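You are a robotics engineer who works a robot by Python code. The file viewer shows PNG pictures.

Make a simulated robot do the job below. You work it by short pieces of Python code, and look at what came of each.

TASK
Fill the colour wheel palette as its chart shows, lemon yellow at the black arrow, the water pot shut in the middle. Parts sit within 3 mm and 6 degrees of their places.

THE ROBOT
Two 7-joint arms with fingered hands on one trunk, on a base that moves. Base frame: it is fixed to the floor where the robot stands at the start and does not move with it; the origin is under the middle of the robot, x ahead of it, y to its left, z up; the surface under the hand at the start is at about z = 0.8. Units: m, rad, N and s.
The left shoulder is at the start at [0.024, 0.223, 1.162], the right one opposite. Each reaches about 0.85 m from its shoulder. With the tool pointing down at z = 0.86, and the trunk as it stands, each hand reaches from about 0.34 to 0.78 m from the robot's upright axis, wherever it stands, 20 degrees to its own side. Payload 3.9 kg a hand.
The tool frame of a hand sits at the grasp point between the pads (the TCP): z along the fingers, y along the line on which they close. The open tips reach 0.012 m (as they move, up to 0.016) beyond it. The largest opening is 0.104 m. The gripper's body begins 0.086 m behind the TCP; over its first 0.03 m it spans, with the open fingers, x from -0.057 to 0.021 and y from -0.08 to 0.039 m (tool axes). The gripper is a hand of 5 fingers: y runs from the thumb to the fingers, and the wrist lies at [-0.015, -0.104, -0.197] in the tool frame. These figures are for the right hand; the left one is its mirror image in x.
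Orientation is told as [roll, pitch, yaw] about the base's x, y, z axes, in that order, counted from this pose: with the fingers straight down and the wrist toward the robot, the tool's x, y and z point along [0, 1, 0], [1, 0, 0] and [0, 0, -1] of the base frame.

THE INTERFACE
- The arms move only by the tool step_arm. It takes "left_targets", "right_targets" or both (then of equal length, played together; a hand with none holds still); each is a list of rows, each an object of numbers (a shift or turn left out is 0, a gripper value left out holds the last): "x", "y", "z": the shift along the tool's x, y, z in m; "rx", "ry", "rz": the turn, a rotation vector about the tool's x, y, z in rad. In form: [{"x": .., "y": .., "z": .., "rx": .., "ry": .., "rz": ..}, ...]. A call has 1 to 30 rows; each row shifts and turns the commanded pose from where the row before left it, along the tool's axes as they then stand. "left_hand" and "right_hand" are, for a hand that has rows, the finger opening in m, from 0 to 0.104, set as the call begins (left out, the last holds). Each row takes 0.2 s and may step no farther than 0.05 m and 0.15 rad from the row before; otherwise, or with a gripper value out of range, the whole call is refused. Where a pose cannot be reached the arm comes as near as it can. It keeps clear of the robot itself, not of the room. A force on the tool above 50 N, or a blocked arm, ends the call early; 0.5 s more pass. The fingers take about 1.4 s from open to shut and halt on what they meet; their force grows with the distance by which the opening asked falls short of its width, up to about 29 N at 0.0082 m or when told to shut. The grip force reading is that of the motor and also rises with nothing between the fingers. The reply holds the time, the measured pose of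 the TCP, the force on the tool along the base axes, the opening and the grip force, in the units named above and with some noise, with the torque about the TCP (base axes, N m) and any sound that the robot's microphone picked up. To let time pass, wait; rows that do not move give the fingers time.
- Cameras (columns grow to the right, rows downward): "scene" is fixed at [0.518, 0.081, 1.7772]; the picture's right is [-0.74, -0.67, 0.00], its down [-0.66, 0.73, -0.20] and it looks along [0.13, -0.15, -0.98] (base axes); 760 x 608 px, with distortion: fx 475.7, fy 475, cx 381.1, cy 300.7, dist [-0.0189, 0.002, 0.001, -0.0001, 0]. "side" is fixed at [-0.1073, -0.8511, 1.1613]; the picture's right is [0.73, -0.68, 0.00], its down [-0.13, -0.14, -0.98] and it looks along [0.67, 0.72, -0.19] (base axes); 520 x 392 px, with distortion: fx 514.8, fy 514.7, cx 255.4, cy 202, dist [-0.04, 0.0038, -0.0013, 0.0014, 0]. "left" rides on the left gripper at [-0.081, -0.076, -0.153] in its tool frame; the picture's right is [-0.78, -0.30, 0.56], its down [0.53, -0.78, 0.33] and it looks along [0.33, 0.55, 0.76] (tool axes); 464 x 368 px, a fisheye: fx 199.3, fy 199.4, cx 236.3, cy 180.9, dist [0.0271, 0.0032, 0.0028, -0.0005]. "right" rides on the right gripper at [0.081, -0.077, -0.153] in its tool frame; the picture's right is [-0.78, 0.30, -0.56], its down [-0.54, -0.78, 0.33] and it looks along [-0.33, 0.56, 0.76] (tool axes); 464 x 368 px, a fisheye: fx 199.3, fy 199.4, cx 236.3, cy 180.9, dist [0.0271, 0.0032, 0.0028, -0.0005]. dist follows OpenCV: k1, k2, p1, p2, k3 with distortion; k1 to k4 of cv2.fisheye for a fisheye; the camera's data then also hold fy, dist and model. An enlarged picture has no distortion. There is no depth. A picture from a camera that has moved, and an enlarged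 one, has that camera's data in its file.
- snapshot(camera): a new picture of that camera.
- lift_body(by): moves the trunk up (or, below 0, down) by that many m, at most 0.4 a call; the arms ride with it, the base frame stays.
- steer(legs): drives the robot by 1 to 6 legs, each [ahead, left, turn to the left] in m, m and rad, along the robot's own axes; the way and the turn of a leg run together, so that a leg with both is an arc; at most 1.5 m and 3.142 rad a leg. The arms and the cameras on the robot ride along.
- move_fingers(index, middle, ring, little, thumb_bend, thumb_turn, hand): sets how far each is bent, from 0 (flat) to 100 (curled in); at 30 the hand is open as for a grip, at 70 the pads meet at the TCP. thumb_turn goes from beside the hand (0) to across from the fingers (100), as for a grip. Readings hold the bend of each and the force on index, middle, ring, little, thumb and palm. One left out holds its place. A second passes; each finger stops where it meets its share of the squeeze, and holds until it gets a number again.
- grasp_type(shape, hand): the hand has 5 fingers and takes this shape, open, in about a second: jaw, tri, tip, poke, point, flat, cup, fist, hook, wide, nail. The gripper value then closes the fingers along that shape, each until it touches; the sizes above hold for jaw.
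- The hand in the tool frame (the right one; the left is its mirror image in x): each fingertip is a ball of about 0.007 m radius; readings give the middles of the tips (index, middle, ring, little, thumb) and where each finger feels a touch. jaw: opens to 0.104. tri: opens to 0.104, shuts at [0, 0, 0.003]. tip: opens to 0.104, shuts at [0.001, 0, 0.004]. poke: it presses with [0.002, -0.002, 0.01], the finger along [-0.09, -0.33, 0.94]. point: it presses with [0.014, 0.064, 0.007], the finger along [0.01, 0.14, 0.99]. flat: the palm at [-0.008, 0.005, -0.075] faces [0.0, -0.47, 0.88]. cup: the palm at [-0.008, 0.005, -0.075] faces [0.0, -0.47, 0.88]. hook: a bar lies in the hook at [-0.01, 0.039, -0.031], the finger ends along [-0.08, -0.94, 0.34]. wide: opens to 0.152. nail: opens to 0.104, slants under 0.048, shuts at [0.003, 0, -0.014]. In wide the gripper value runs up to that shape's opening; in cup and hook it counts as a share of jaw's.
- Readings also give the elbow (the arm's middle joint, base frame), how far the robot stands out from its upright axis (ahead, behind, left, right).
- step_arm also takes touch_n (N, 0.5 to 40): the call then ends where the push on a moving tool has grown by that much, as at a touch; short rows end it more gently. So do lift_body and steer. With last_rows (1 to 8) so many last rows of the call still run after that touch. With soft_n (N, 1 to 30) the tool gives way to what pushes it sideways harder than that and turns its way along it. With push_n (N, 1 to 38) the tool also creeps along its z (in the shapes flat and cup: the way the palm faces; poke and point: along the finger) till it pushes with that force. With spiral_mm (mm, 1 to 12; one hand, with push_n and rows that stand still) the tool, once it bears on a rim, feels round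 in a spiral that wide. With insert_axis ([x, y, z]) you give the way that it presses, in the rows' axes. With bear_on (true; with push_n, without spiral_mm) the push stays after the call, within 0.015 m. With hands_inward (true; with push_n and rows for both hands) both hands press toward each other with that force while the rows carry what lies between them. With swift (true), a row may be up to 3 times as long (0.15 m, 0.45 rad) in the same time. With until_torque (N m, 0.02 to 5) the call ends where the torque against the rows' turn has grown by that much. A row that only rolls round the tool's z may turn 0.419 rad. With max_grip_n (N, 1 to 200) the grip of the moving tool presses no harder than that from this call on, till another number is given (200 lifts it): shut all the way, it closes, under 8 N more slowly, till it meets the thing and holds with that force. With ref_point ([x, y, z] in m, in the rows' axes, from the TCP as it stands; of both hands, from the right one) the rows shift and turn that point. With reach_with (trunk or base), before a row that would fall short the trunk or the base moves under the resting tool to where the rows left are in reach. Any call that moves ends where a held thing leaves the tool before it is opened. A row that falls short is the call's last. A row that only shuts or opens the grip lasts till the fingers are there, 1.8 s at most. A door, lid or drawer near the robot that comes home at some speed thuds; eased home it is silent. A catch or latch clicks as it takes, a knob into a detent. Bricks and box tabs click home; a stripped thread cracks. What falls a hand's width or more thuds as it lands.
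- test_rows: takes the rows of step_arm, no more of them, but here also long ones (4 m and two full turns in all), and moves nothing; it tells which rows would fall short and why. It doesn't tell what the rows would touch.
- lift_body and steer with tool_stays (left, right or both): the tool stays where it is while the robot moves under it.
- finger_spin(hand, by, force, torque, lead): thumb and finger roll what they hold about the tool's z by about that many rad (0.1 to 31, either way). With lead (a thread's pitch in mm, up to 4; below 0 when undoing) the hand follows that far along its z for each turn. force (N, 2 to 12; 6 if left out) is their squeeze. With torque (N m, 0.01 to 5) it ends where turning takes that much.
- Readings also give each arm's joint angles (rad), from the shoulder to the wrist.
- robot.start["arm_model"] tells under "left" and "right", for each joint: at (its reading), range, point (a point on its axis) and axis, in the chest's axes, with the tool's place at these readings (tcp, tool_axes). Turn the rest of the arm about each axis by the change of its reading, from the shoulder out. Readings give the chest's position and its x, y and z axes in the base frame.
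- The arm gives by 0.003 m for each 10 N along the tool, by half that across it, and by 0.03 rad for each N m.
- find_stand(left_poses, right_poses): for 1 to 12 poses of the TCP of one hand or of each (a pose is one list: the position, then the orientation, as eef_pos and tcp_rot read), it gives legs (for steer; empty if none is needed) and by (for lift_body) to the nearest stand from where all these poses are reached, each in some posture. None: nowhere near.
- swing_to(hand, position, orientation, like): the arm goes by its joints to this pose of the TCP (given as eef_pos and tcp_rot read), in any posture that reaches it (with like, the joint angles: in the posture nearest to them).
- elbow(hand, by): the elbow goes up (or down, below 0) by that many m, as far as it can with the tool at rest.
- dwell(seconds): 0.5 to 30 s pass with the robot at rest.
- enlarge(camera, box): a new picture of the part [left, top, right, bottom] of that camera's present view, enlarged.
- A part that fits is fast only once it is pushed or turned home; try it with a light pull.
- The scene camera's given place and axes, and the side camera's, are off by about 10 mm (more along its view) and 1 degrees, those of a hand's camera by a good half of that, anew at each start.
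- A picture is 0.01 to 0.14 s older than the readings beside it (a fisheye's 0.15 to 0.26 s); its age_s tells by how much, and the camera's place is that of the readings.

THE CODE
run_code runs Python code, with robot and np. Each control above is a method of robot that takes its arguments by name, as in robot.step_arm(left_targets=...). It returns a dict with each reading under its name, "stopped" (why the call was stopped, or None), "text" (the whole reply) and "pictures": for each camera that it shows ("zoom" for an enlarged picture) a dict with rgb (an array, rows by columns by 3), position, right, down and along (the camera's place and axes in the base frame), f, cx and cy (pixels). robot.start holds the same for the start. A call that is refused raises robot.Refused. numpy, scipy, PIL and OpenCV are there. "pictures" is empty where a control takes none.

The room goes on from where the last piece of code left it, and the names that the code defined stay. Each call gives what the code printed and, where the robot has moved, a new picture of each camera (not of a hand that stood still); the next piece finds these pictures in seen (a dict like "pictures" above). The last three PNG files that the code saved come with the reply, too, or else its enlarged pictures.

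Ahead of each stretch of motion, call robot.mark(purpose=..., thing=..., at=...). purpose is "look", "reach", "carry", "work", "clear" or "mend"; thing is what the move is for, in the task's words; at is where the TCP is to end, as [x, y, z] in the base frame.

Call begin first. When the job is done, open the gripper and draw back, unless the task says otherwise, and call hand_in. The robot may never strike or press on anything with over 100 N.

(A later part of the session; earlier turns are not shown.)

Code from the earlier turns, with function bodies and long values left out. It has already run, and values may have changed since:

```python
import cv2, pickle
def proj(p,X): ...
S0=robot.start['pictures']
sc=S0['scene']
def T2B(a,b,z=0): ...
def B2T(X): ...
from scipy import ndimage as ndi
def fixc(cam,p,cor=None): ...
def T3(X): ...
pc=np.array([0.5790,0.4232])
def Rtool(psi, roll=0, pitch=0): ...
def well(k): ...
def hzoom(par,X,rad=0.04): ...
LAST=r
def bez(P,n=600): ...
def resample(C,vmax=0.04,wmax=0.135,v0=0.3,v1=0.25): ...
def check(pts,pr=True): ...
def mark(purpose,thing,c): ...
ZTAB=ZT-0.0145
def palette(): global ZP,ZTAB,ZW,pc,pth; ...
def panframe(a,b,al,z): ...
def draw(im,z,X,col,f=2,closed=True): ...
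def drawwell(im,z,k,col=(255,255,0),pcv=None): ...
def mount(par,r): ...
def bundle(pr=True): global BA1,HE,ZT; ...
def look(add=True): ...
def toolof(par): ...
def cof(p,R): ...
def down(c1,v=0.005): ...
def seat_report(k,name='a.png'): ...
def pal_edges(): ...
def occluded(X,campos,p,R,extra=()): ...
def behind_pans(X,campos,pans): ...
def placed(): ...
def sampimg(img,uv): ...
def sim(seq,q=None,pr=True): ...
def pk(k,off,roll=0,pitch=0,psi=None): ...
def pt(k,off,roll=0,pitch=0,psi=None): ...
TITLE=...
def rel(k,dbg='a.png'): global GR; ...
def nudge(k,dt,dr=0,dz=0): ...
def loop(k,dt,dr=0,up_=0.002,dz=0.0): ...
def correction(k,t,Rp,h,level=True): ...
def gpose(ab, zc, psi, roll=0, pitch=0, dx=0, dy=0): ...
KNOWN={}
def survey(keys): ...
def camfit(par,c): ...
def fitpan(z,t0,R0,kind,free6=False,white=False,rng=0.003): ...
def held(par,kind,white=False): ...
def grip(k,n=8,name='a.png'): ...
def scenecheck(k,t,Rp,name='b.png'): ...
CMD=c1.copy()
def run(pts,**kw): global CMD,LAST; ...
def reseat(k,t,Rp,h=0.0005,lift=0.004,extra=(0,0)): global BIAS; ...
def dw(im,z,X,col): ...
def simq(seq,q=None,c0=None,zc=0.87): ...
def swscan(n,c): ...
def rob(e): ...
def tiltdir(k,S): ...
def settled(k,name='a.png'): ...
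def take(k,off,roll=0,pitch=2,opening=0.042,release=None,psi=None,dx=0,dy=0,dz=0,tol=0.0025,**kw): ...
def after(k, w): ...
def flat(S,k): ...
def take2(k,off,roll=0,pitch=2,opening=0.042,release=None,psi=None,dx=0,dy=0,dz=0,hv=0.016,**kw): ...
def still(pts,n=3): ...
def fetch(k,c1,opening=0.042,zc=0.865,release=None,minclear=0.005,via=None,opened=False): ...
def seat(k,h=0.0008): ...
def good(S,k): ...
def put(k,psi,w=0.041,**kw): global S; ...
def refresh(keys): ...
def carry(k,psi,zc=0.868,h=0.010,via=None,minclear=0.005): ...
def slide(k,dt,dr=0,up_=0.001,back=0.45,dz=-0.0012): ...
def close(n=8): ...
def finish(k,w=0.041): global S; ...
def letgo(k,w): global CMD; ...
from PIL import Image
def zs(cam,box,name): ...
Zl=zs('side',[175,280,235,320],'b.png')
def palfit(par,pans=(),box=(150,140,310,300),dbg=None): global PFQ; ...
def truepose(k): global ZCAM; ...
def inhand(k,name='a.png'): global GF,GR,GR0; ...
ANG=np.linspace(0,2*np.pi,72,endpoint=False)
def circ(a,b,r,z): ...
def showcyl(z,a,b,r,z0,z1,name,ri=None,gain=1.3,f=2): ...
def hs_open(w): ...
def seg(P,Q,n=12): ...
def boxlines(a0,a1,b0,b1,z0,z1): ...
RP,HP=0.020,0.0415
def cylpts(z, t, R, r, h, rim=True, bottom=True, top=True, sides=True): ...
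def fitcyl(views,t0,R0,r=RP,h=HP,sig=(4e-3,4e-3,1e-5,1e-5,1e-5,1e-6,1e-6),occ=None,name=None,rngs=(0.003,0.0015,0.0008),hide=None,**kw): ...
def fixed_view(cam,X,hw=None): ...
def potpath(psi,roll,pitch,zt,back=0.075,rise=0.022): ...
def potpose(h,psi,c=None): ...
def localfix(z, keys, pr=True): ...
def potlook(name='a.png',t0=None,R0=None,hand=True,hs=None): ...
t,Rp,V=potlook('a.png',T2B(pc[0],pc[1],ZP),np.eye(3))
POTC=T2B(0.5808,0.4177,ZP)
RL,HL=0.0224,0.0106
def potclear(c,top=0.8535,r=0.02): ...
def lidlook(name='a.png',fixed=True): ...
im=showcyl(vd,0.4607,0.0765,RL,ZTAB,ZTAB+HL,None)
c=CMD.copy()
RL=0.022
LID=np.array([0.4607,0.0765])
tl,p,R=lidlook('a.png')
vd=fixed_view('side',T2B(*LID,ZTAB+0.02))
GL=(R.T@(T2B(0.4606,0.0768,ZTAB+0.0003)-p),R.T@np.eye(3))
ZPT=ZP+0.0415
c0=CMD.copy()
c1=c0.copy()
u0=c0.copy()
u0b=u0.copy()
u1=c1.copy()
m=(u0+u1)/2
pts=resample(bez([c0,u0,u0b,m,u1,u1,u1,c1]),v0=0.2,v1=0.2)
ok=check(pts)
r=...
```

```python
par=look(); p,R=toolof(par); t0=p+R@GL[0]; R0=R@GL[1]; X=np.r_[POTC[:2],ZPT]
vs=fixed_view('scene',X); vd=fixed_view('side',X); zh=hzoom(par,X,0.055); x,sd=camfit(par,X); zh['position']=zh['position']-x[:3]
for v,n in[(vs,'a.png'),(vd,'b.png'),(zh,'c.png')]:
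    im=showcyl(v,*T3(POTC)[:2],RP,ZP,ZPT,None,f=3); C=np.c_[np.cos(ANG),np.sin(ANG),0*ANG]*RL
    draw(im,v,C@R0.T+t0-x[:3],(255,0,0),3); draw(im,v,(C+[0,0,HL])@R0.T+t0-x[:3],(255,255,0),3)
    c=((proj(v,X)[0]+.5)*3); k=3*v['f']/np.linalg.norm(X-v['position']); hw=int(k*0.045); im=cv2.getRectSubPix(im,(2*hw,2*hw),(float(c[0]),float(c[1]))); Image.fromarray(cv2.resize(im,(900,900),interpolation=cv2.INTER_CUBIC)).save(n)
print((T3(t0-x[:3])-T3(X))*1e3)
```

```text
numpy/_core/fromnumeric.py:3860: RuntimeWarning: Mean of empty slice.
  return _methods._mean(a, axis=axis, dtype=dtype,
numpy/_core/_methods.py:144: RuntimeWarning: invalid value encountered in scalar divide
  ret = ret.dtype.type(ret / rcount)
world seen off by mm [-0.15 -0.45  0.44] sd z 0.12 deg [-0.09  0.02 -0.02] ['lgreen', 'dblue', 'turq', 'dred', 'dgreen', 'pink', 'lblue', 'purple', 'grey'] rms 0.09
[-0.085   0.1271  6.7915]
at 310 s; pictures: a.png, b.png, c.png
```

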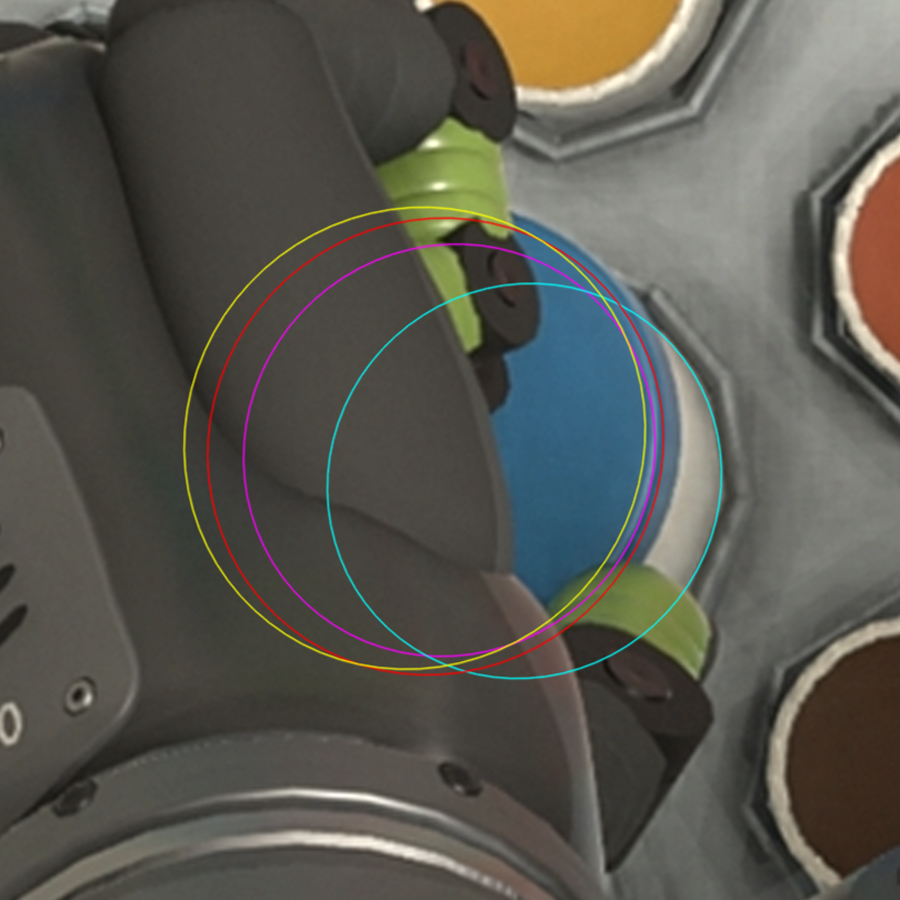

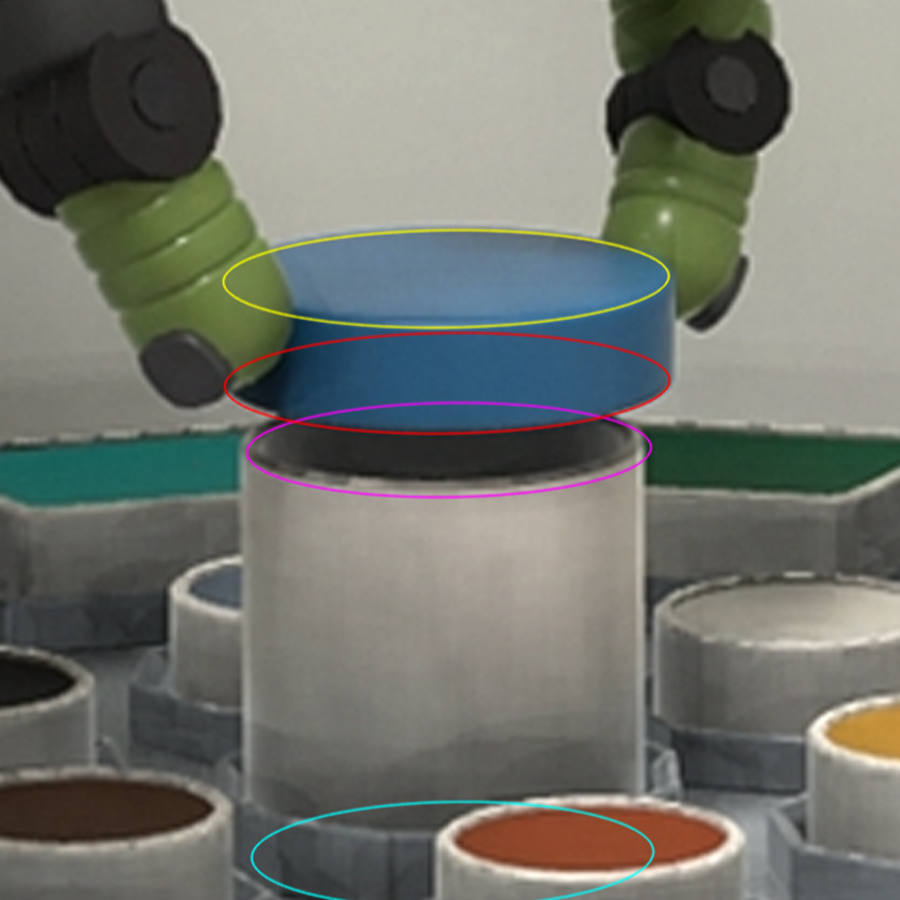

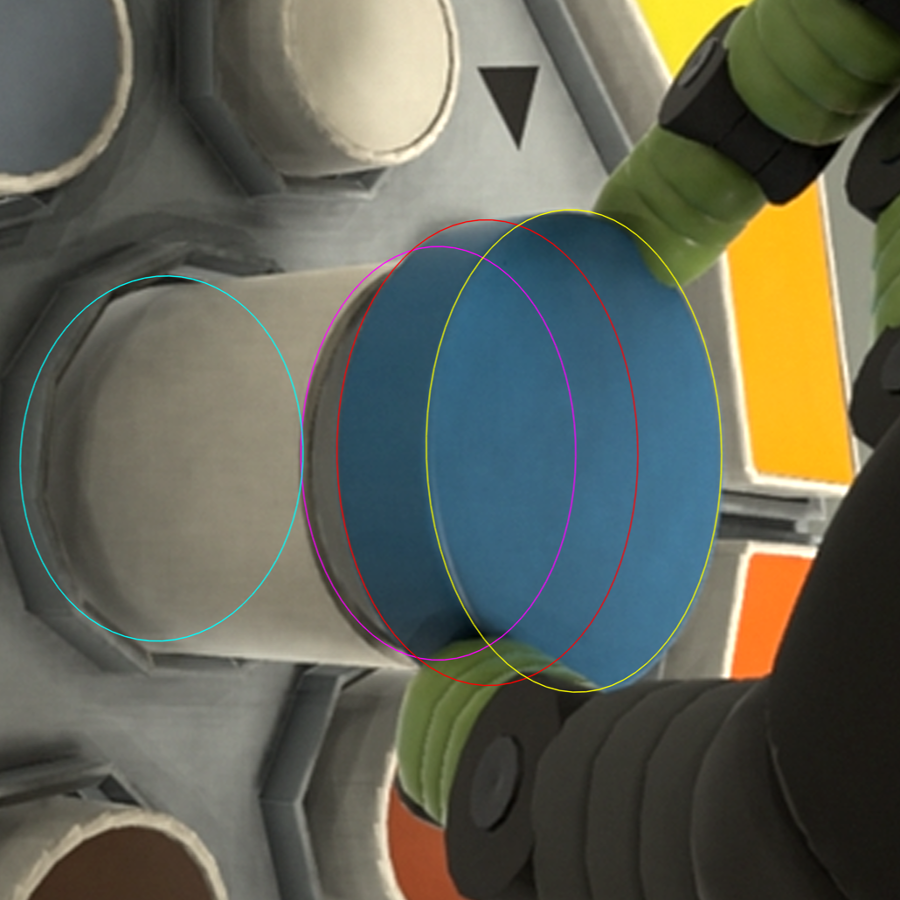

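```python
def in_cyl_shadow(X,cp,t,r,h):
    # is the sight line to X cut by the upright cylinder (t bottom middle)?
    s=np.linspace(0,1,400)[None,:,None]; d=cp-X; d=d/np.linalg.norm(d,axis=1)[:,None]; Q=X[:,None]+d[:,None]*(0.001+0.08*s)-t
    return ((np.hypot(Q[...,0],Q[...,1])<r)&(Q[...,2]>0)&(Q[...,2]<h)).any(1)
HS=hs_open(0.042); tl0=t0-x[:3]+T2B(0.0008,-0.0008,-0.0006)-T2B(0,0,0)
occl=lambda X,cp:occluded(X,cp,p,R)
occp=lambda X,cp:occluded(X,cp,p,R)|in_cyl_shadow(X,cp,tl0,0.0228,0.011)|(X[:,2]<ZP+0.010)|behind_pans(X,cp,placed())
print('pot hand'); ph=fitcyl([zh],POTC,np.eye(3),RP,0.0415,sig=(1.5e-3,1.5e-3,5e-4,0.005,0.005,3e-4,1e-6),occ=occp,name='a.png',top=False)
print('lid hand'); lh=fitcyl([zh],tl0,np.eye(3),RL,HL,sig=(2e-3,2e-3,1e-3,0.02,0.02,1e-6,5e-4),occ=occl,rim=False)
print('pot side'); pd=fitcyl([vd],POTC,np.eye(3),RP,0.0415,sig=(1.5e-3,1.5e-3,5e-4,0.005,0.005,3e-4,1e-6),occ=lambda X,cp:X[:,2]<ZP+0.014,name='b.png',top=False)
print('lid all'); la=fitcyl([vs,vd,zh],tl0,np.eye(3),RL,HL,sig=(2e-3,2e-3,1e-3,0.02,0.02,5e-4,5e-4),occ=occl,rim=False,name='c.png')
print('lid side'); ld=fitcyl([vd],tl0,np.eye(3),RL,HL,sig=(1e-3,1e-3,1e-3,0.02,0.02,5e-4,5e-4),occ=occl,rim=False)
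print('lid scene'); ls=fitcyl([vs],tl0,np.eye(3),RL,HL,sig=(2e-3,2e-3,1e-4,0.005,0.005,1e-6,1e-6),occ=occl,rim=False)
for k in('white','grey','black','umber','sienna'):
    tt,RR=KNOWN.get(k,panframe(*well(k),ZP+0.0145)); z=hzoom(par,tt,0.04); z['position']=z['position']-x[:3]; t_,_,info,_=fitpan(z,tt,RR,'r',False,k=='white'); print(k,np.round(T3(t_-tt)*1e3,2),info['n'])
```

```text
pot hand
cyl [0.58   0.4169 0.8113] lean deg [-0. -0.] r 20.03 h 41.50 n 13 / 14 sd [0.58 1.1  0.5 ] [0.3 0.2]
lid hand
cyl [0.5802 0.4177 0.8597] lean deg [0.7 0.2] r 22.00 h 10.68 n 38 / 41 sd [0.27 0.42 0.52] [0.6 0.4]
pot side
cyl [0.5801 0.4179 0.8113] lean deg [ 0.1 -0. ] r 20.06 h 41.50 n 13 / 13 sd [0.94 1.17 0.5 ] [0.3 0.3]
lid all
cyl [0.5799 0.4171 0.8604] lean deg [ 0.8 -0.6] r 22.79 h 9.73 n 78 / 91 sd [0.08 0.05 0.09] [0.2 0.3]
lid side
cyl [0.5809 0.4174 0.86  ] lean deg [ 0.3 -0.2] r 21.85 h 10.44 n 31 / 32 sd [0.64 0.77 0.28] [0.4 0.3]
lid scene
cyl [0.5805 0.4162 0.859 ] lean deg [ 0. -0.] r 22.00 h 10.60 n 18 / 20 sd [0.11 0.06 0.1 ] [0.3 0.3]
white [-2.58  1.11 -0.  ] 23
Traceback (most recent call last):
  File "code138", line 15, in <module>
    tt,RR=KNOWN.get(k,panframe(*well(k),ZP+0.0145)); z=hzoom(par,tt,0.04); z['position']=z['position']-x[:3]; t_,_,info,_=fitpan(z,tt,RR,'r',False,k=='white'); print(k,np.round(T3(t_-tt)*1e3,2),info['n'])
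                                ~~~~^^^
  File "code17", line 63, in well
    if k in THR: t=pth+np.radians(THR[k]); return np.r_[pc+RR*np.array([np.cos(t),np.sin(t)]),t]
                                                           ~~^~~~~~~~~~~~~~~~~~~~~~~~~~~~~~~~
ValueError: operands could not be broadcast together with shapes (3,3) (2,)
at 310 s; pictures: a.png, b.png, c.png
```

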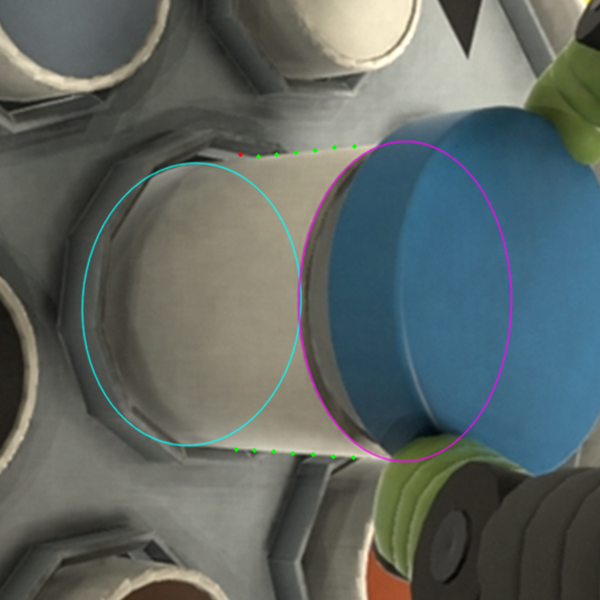

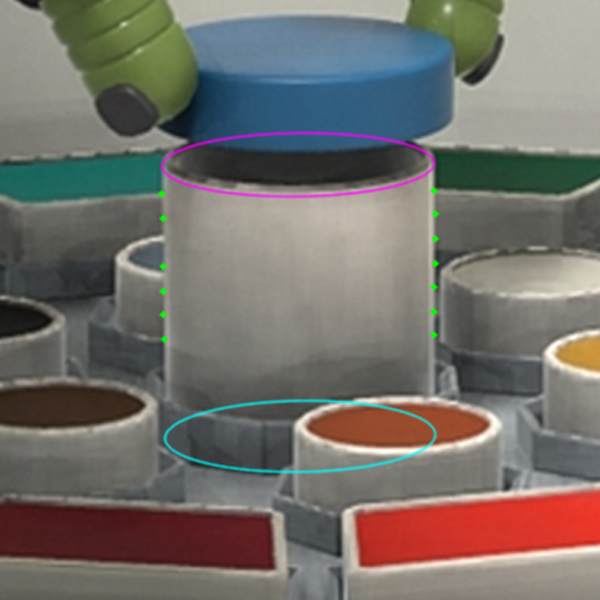

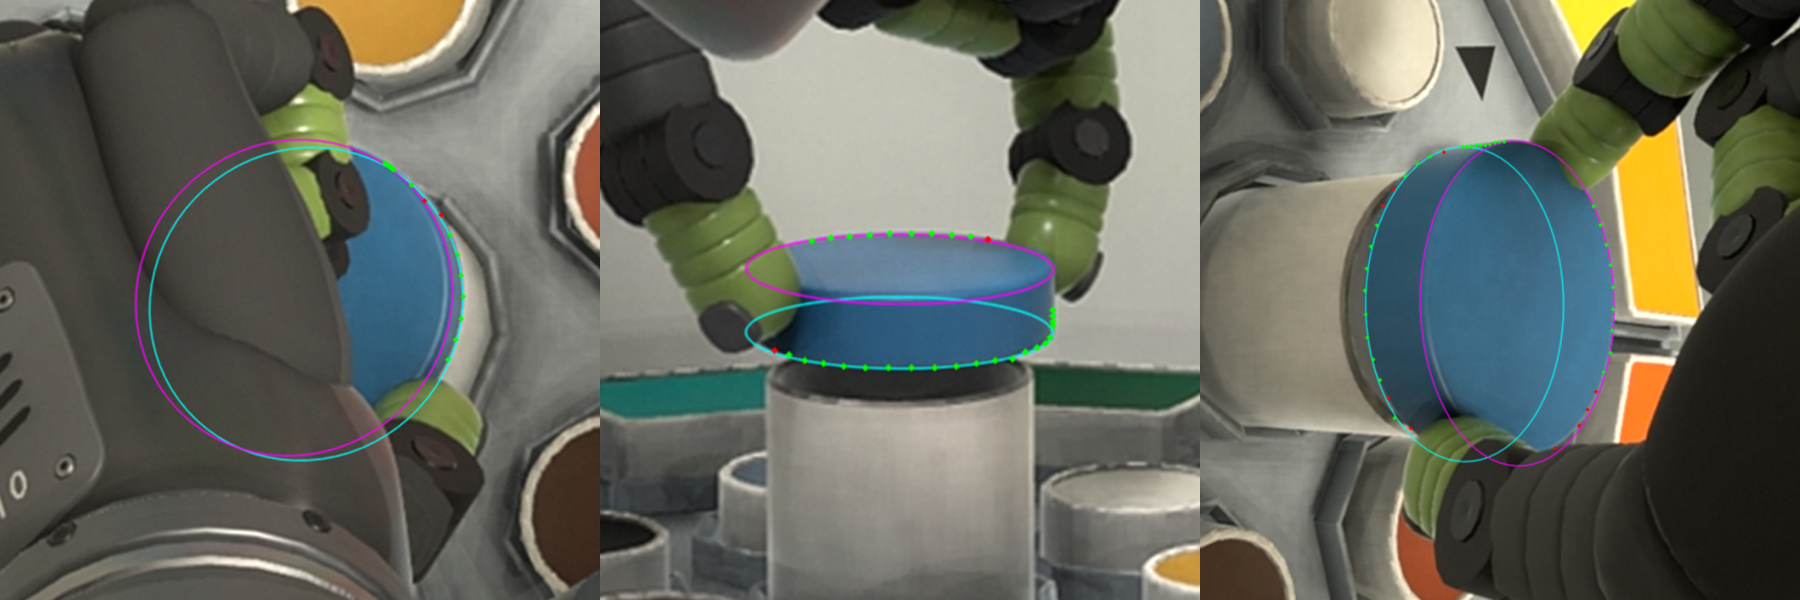

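```python
rr_=[np.linalg.norm(B2T(KNOWN[k][0])[:2]-pc)-o*1e-3 for k,o in[('ochre',-0.07),('sienna',0.18),('grey',-0.37),('white',-0.56)]]; print(rr_); RR=float(np.mean(rr_))
def rect(v,c,hw=0.04,n=640,ax=None):
    s=np.linspace(-hw,hw,n); ex,ey=(v['right'],v['down']) if ax is None else ax
    Q=c+s[None,:,None]*ex+s[:,None,None]*ey; return sampimg(v['rgb'].astype(np.float32),proj(v,Q.reshape(-1,3)).reshape(n,n,2))
c=np.r_[POTC[:2],ZP+0.02]; ax=(vs['right'],vs['down'])
A=rect(V[0],c,ax=ax); B=rect(vs,c,ax=ax); Image.fromarray(np.clip(np.hstack([A,B])*1.3,0,255).astype(np.uint8)).save('a.png')
v1=dict(V[1]); v1['position']=vd['position']; ax=(vd['right'],vd['down']); A=rect(v1,c,ax=ax); B=rect(vd,c,ax=ax); Image.fromarray(np.clip(np.vstack([A[150:500],B[150:500]])*1.3,0,255).astype(np.uint8)).resize((960,1050)).save('b.png')
for I in(A,B):
    pr=I[330:350].mean((0,2)); gr=ndi.gaussian_filter1d(pr,2,order=1); print([(i,round(gr[i],1)) for i in range(140,500) if abs(gr[i])>1.5 and abs(gr[i])>=abs(gr[i-3:i+4]).max()])
```

```text
[np.float64(0.05200066041472751), np.float64(0.052004221847216404), np.float64(0.052004496459882886), np.float64(0.051997361113206984)]
[(153, np.float32(8.4)), (162, np.float32(-2.9)), (238, np.float32(-4.5)), (313, np.float32(2.9)), (466, np.float32(2.4)), (474, np.float32(-3.6)), (480, np.float32(4.4)), (486, np.float32(-3.4))]
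[(153, np.float32(7.3)), (161, np.float32(-3.2)), (466, np.float32(3.1)), (474, np.float32(-9.2)), (480, np.float32(6.3)), (487, np.float32(-3.7))]
at 310 s; pictures: a.png, b.png
```

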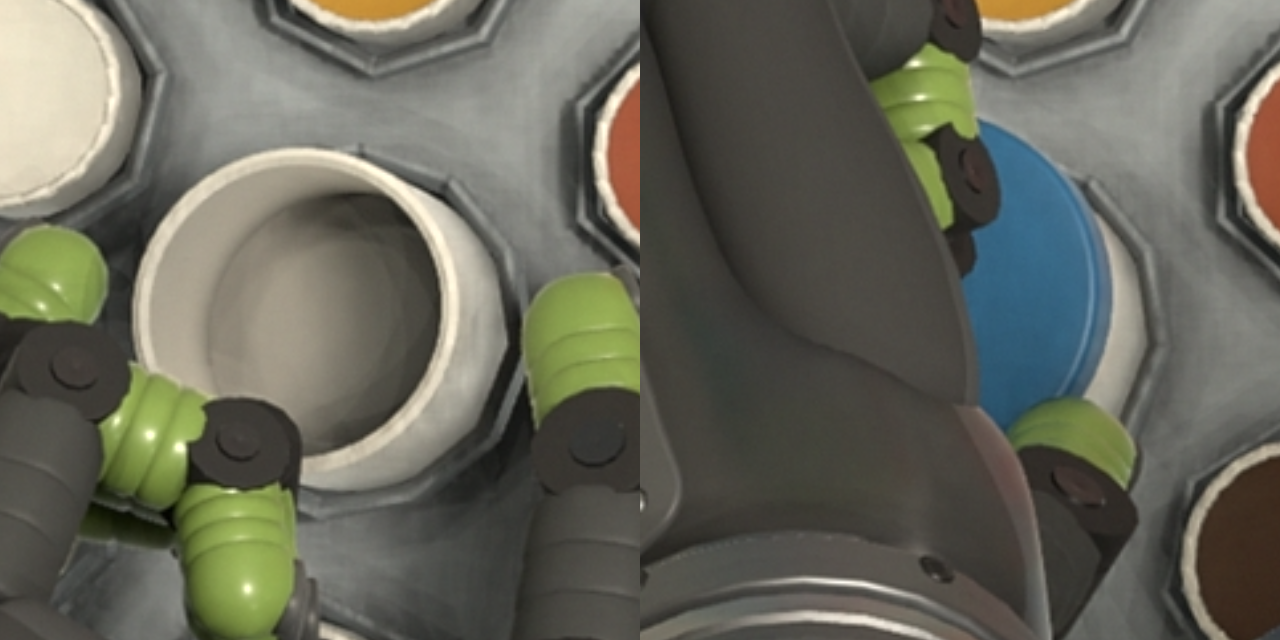

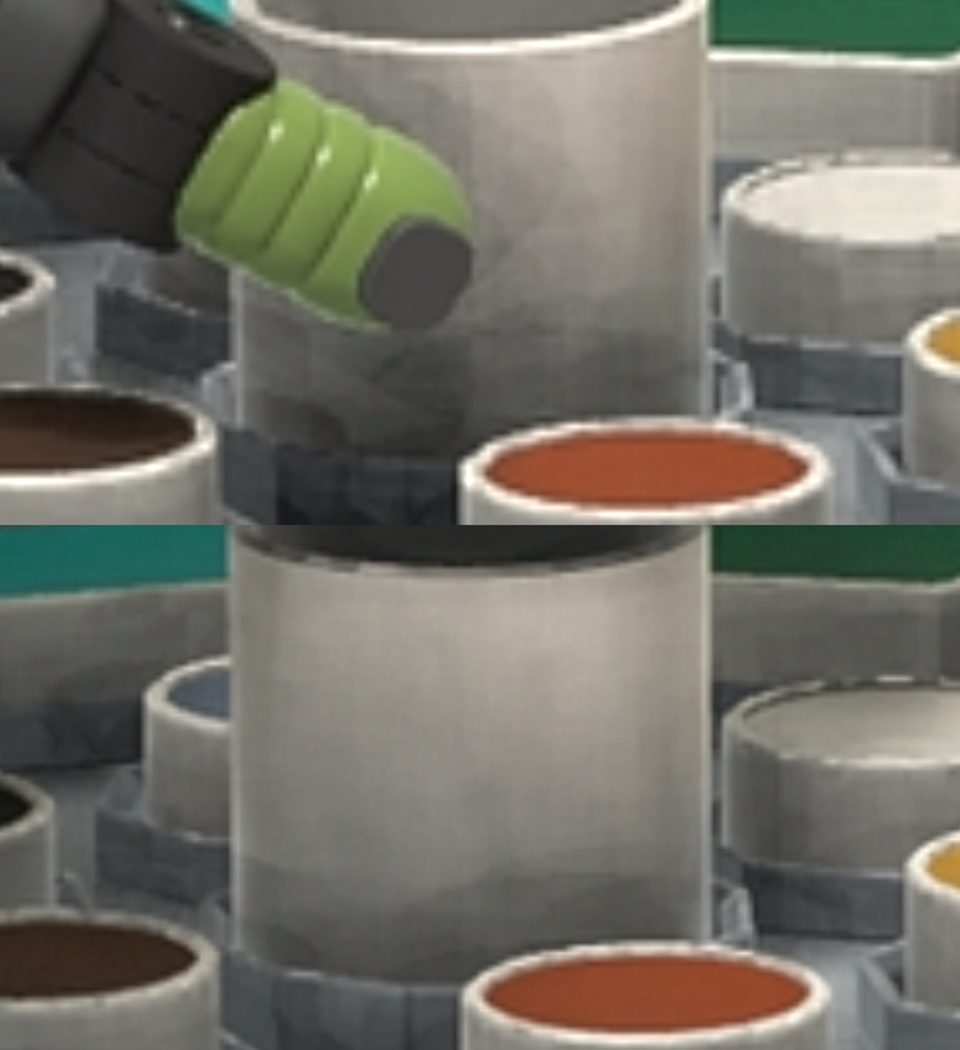

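```python
import os,glob
print(os.getcwd(), len(glob.glob('*')), sorted(glob.glob('*'))[:10])
def blue_area(pic):
    c=fixc('scene',pic); I=pic['rgb'].astype(float); u,v=proj(c,T2B(0.4607,0.0765,0.805))[0]; u0,v0=int(round(u)),int(round(v)); P=I[v0-16:v0+17,u0-16:u0+17]
    b=(P[...,2]-P[...,0])/(P.sum(-1)); yy,xx=np.mgrid[-16:17,-16:17]; rr=np.hypot(xx+u0-u,yy+v0-v); bi=np.median(b[rr<7]); bo=np.median(b[(rr>14)&(rr<16)]); f=(b-bo)/(bi-bo); f[rr>14.5]=0
    return f.sum(),bi,bo
for nm,pic in[('sc',sc),('S0',S0['scene'])]:
    A,bi,bo=blue_area(pic); c=fixc('scene',pic); Cc=circ(0.4607,0.0765,0.022,0.8103); Cb=circ(0.4607,0.0765,0.022,0.7997); hull=cv2.convexHull(np.vstack([proj(c,Cc),proj(c,Cb)]).astype(np.float32)); print(nm,A,cv2.contourArea(hull),22*np.sqrt(A/cv2.contourArea(hull)))
zl=fixc('side',Zl); fitcyl([zl],T2B(0.4607,0.0765,ZTAB),np.eye(3),RL,HL,sig=(2e-3,1e-3,1e-3,1e-5,1e-5,2e-3,2e-3),rim=False,name='a.png',occ=lambda X,cp:proj(zl,X)[:,0]>278)
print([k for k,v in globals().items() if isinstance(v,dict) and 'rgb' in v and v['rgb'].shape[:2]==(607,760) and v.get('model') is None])
```

```text
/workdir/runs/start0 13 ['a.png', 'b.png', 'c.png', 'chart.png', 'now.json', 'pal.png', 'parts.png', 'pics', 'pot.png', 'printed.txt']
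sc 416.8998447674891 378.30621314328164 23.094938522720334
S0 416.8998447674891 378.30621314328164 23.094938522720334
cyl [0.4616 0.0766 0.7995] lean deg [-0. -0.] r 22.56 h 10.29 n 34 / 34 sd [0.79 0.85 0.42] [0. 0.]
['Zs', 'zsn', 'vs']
at 310 s; pictures: a.png
```

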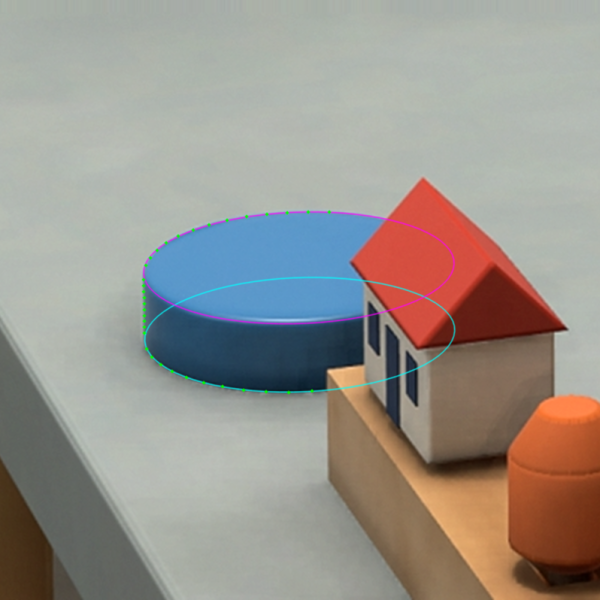

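```python
RL=0.0224; HL=0.0105
def lidview(name='a.png'):
    global p,R
    par=look(); p,R=toolof(par); t0=p+R@GL[0]; R0=R@GL[1]; X=np.r_[POTC[:2],ZPT]
    vs=fixed_view('scene',X); vd=fixed_view('side',X); zh=hzoom(par,X,0.055); x,sd=camfit(par,X); zh['position']=zh['position']-x[:3]; occl=lambda X,cp:occluded(X,cp,p,R)
    print('expected bottom vs rim',np.round((T3(t0-x[:3])-T3(X))*1e3,1))
    t,Rl,_,_=fitcyl([vs,vd,zh],t0-x[:3],R0,RL,HL,sig=(2e-3,2e-3,2e-3,0.05,0.05,1e-6,1e-6),occ=occl,rim=False,name=name); print('bottom vs rim',np.round((T3(t)-T3(X))*1e3,1))
    Image.fromarray(np.clip(rect(vd,X-[0,0,0.008],0.045,900)*1.3,0,255).astype(np.uint8)).save('b.png'); return t,Rl
CH=CMD.copy(); c1=CMD.copy(); c1[:3]+=[-0.0007,0.0002,-0.0160]; cm=c1.copy(); cm[2]=CMD[2]-0.003
pts=[cm]+[cm+(c1-cm)*t for t in np.linspace(0,1,7)[1:]]
mark('carry',TITLE['lid'],c1); r=run(still(pts,2),touch_n=3.5); print(r.get('right_touch'),r.get('right_mean force'),CMD-CH)
t,Rl=lidview()
```

```text
t 311.7 None err mm [ 0.5 -0.7  1.2] deg [-0.16 -0.12  0.03] F [0.6, 0.2, 2.5] w 0.0402 ff [7.6, 0.1, 0.0, 0.0, 7.5, 0.0] sw 51 
[[-0.0005, 0.0218, 0.0043], None, None, None, [0.0004, -0.023, 0.003]] [0.18, -0.05, 1.85] [-0.0007  0.0002 -0.016   0.      0.      0.    ]
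world seen off by mm [0.36 1.28 0.34] sd z 0.11 deg [-0.1  -0.03 -0.13] ['lgreen', 'dblue', 'turq', 'dred', 'dgreen', 'pink', 'lblue', 'purple', 'grey'] rms 0.12
expected bottom vs rim [-1.  -1.2 -8.4]
cyl [0.5792 0.4163 0.8458] lean deg [-0.2  0.3] r 22.40 h 10.50 n 71 / 88 sd [0.07 0.05 0.04] [0.2 0.2]
bottom vs rim [-1.6 -1.4 -7. ]
at 312 s; pictures: scene, right, side, a.png, b.png
```

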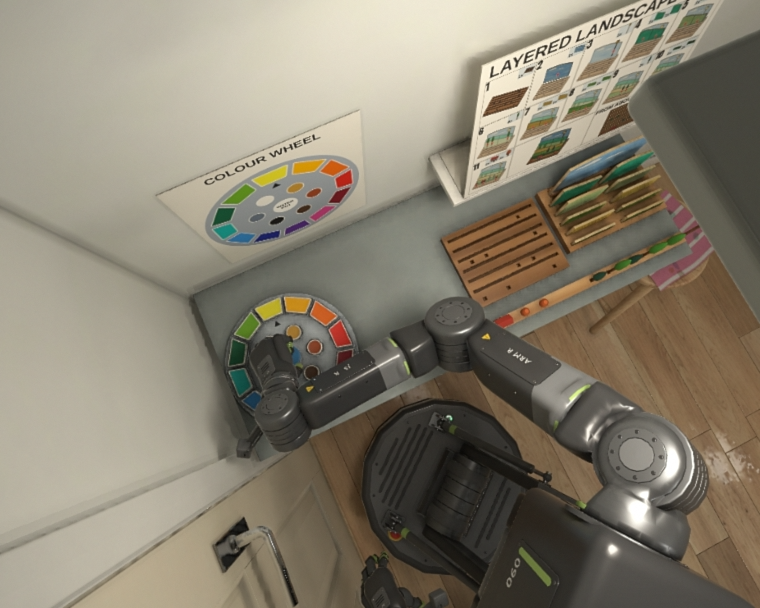

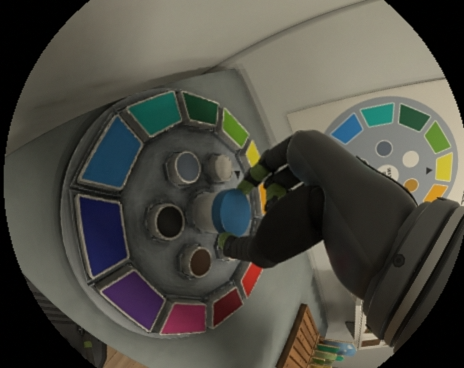

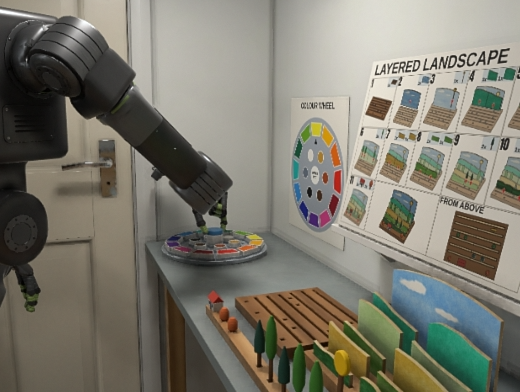

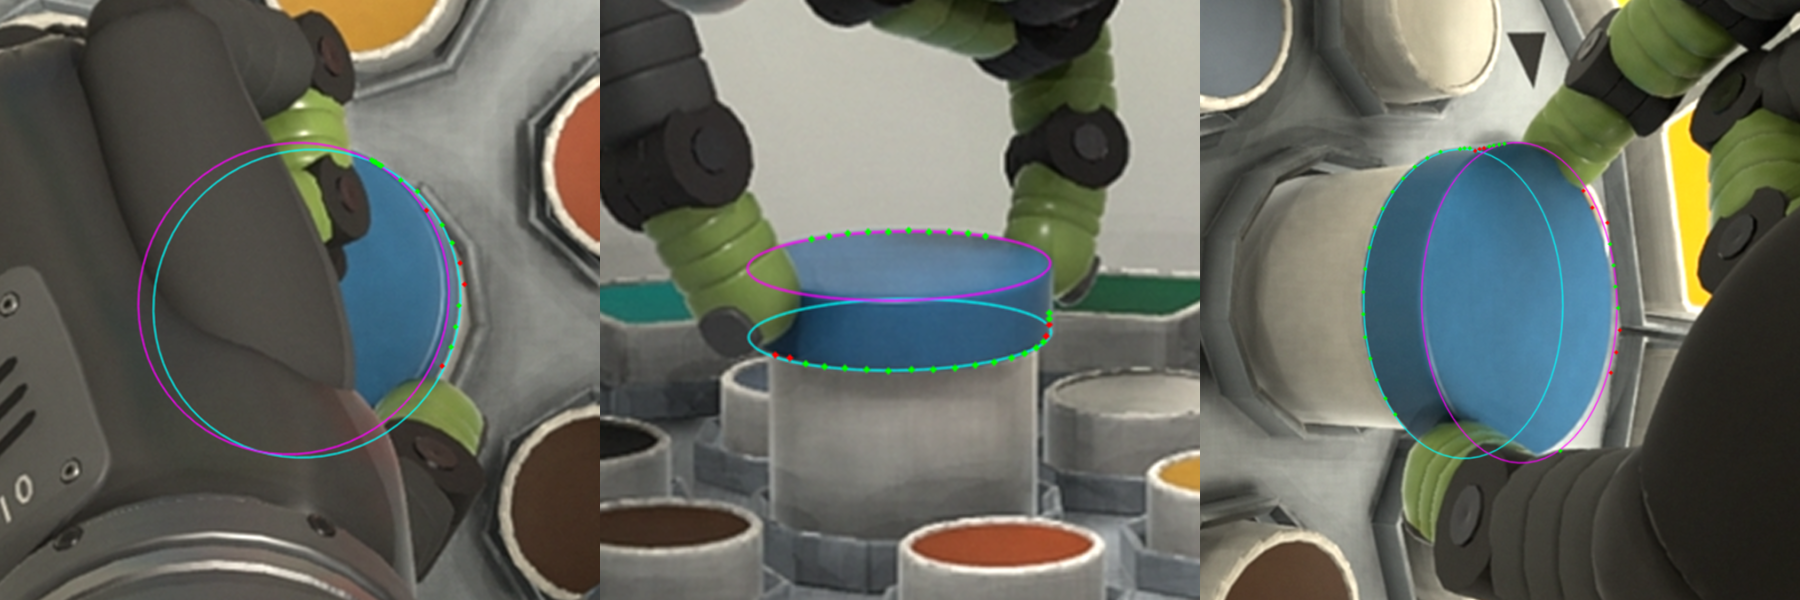

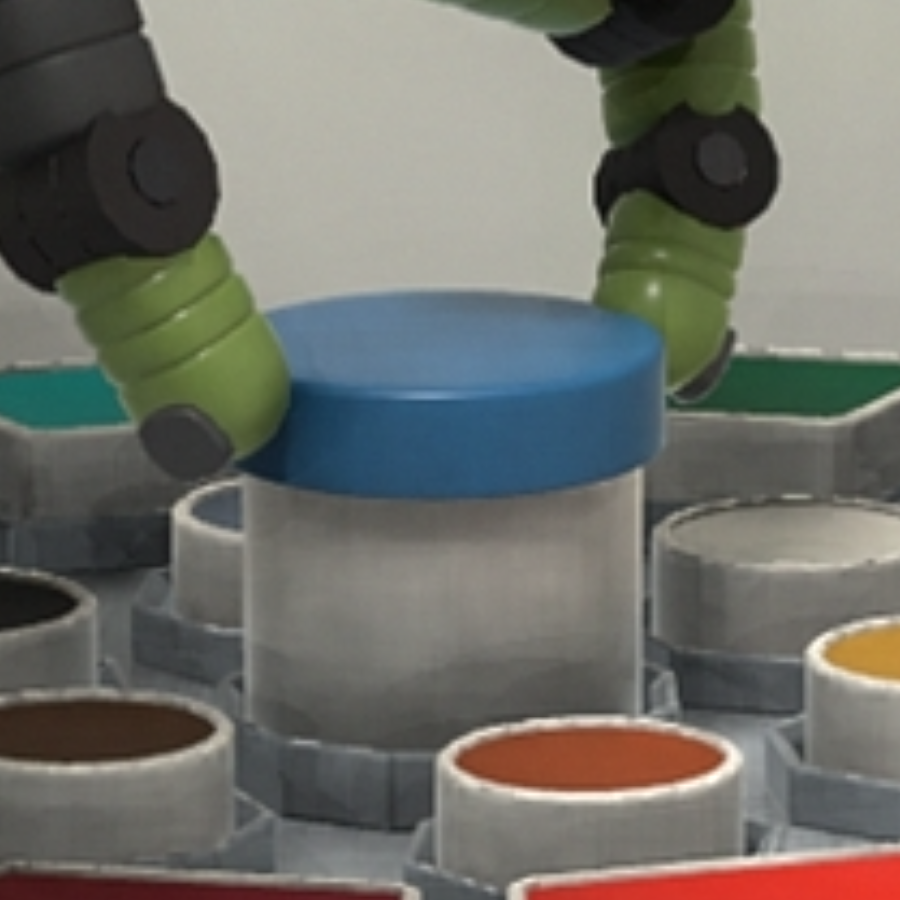

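```python
CS=CMD.copy(); c1=CMD.copy(); c1[2]-=0.005
mark('work',TITLE['lid'],c1); r=run(still([CMD+(c1-CMD)*t for t in np.linspace(0,1,6)[1:]],2),touch_n=8); print(r.get('right_touch'),r.get('right_mean force'),CMD-CS); print([l for l in r['text'].split('\n') if 'sound' in l.lower() or 'click' in l.lower()])
t,Rl=lidview()
```

```text
t 313.3 None err mm [0.5 0.5 4.7] deg [-0.2  -0.12  0.15] F [0.4, -0.2, 7.8] w 0.0413 ff [7.6, 0.1, 0.0, 0.1, 8.2, 0.0] sw 51 
[[-0.0008, 0.0219, 0.0033], None, None, None, [0.0006, -0.0234, 0.0028]] [0.4, 0.13, 6.97] [ 0.     0.    -0.005  0.     0.     0.   ]
[]
world seen off by mm [0.7  0.59 0.79] sd z 0.11 deg [-0.05  0.11 -0.12] ['lgreen', 'dblue', 'turq', 'dred', 'dgreen', 'pink', 'lblue', 'purple', 'grey'] rms 0.07
expected bottom vs rim [ -1.1  -1.  -10.3]
cyl [0.579  0.4164 0.8457] lean deg [-0.2  0.2] r 22.40 h 10.50 n 69 / 87 sd [0.08 0.05 0.04] [0.1 0.2]
bottom vs rim [-1.8 -1.3 -7.1]
at 313 s; pictures: scene, side, a.png, b.png
```

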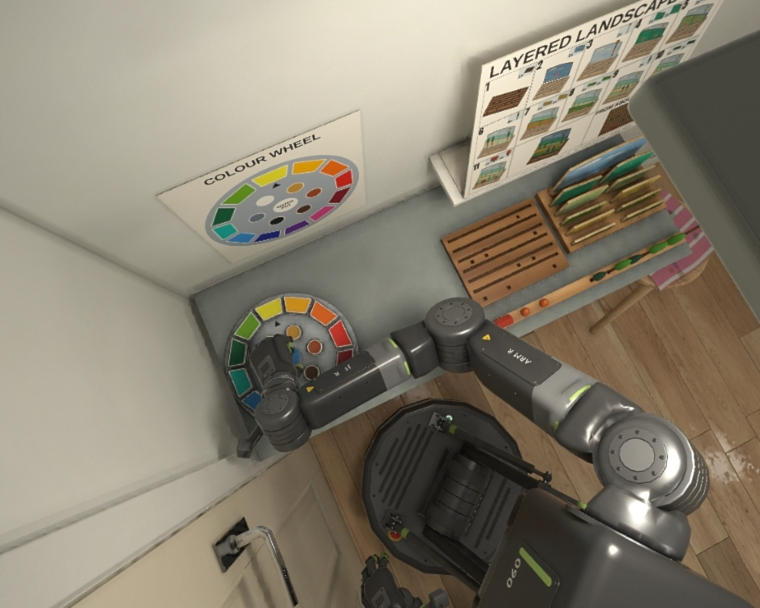

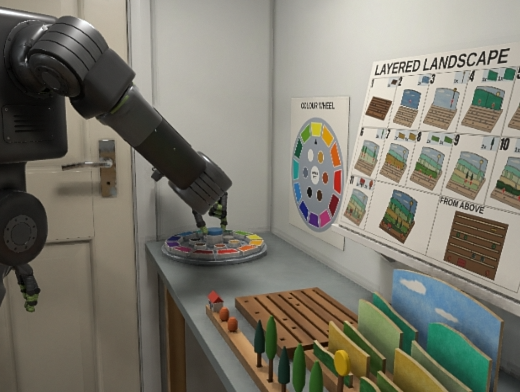

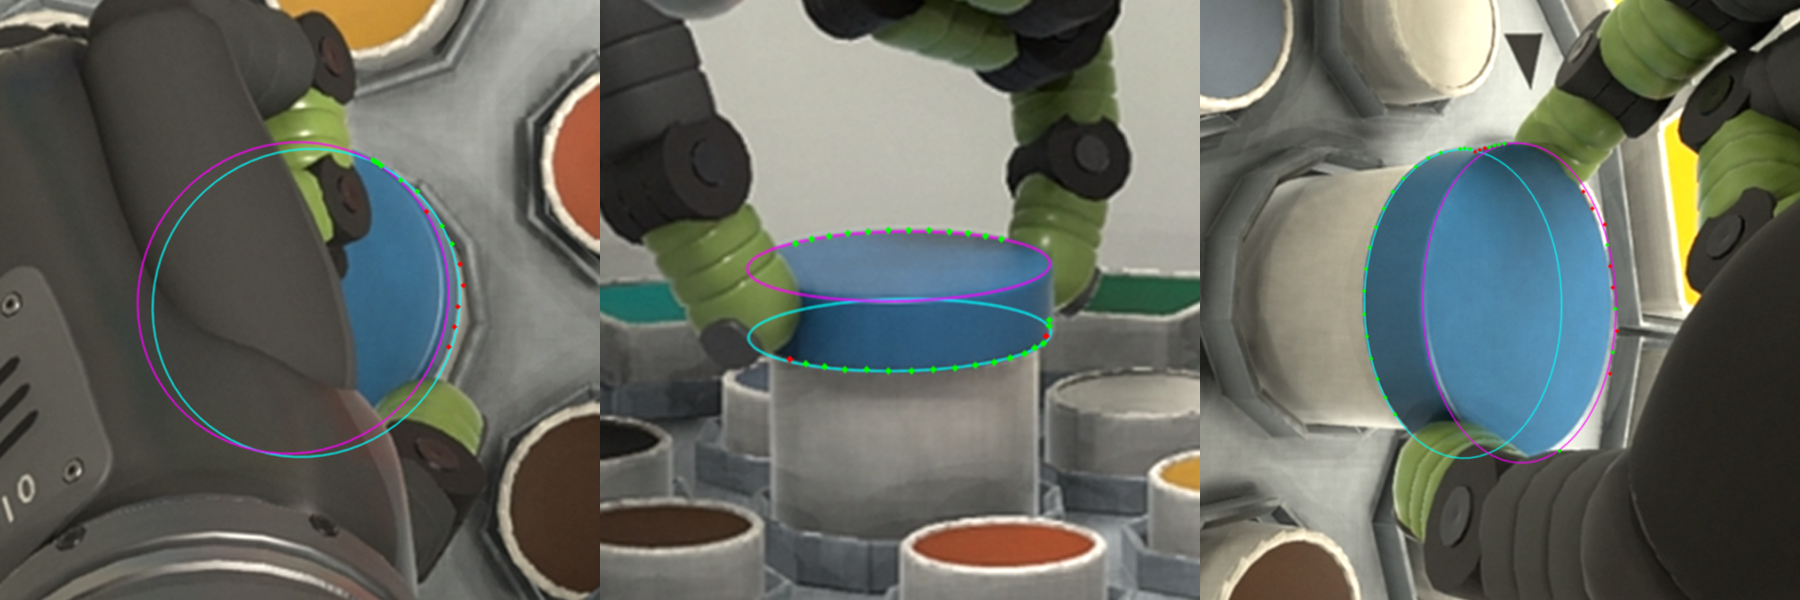

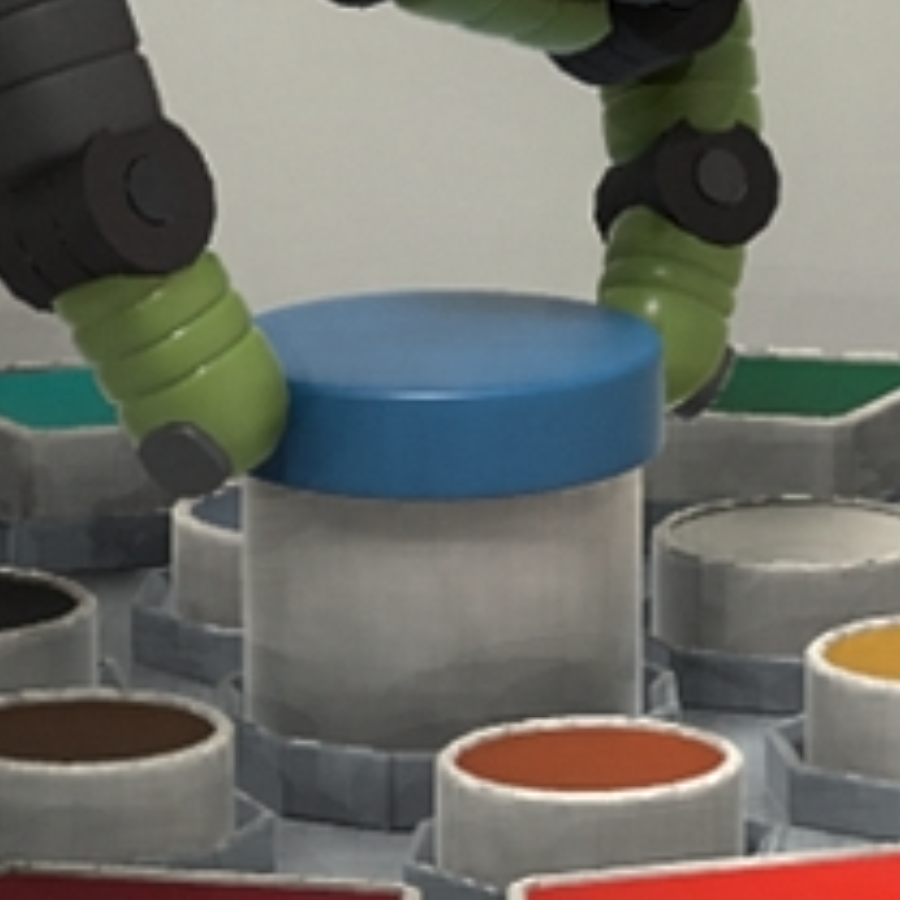

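```python
c=CMD.copy(); c[2]+=0.002
mark('clear',TITLE['lid'],c); r=run([c,c,c],right_hand=0.062)
print(r['right_grip_width'],r['right_finger forces'])
if max(r['right_finger forces'])<0.5 and r['right_grip_width']>0.054:
    HS=hs_open(0.062); c0=CMD.copy(); c1=np.array([0.585,0.17,0.925,25,8,0.]); u0=c0.copy(); u0[2]=0.925
    pts=resample(bez([c0,u0,u0,c1]),v0=0.25); ok=check(pts); print(np.round(np.array(pts)[:,:3],3))
    if ok[2] and ok[0]>0.01 and ok[1]>0.02:
        mark('clear',TITLE['lid'],c1); r=run(pts,right_hand=0.09)
```

```text
t 314.4 None err mm [ 0.5 -0.5  0.9] deg [-0.04  0.05 -0.16] F [-0.2, -0.5, 0.1] w 0.0577 ff [0.0, 0.1, 0.0, 0.1, 0.0, 0.0] sw 51 ['heard: snap']
0.0577 [0.0, 0.1, 0.0, 0.1, 0.0, 0.0]
n 11 hand 0.026 frame28 arm 0.079 sheets jm 0.09 j6 err 0.0001 sw 82 [ 0.24  1.25 -0.59  2.35  0.47 -1.41  1.15] ['every row is in reach']
[[0.581 0.419 0.863]
 [0.581 0.419 0.881]
 [0.581 0.408 0.906]
 [0.582 0.374 0.919]
 [0.582 0.337 0.923]
 [0.583 0.3   0.924]
 [0.584 0.263 0.925]
 [0.584 0.226 0.925]
 [0.585 0.198 0.925]
 [0.585 0.179 0.925]
 [0.585 0.17  0.925]]
t 317.7 None err mm [-0.3 -0.2  1.9] deg [-0.05 -0.09 -0.  ] F [0.0, 0.0, -0.1] w 0.0876 ff [0.0, 0.0, 0.0, 0.0, 0.0, 0.0] sw 82
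at 318 s; pictures: scene, right, side
```

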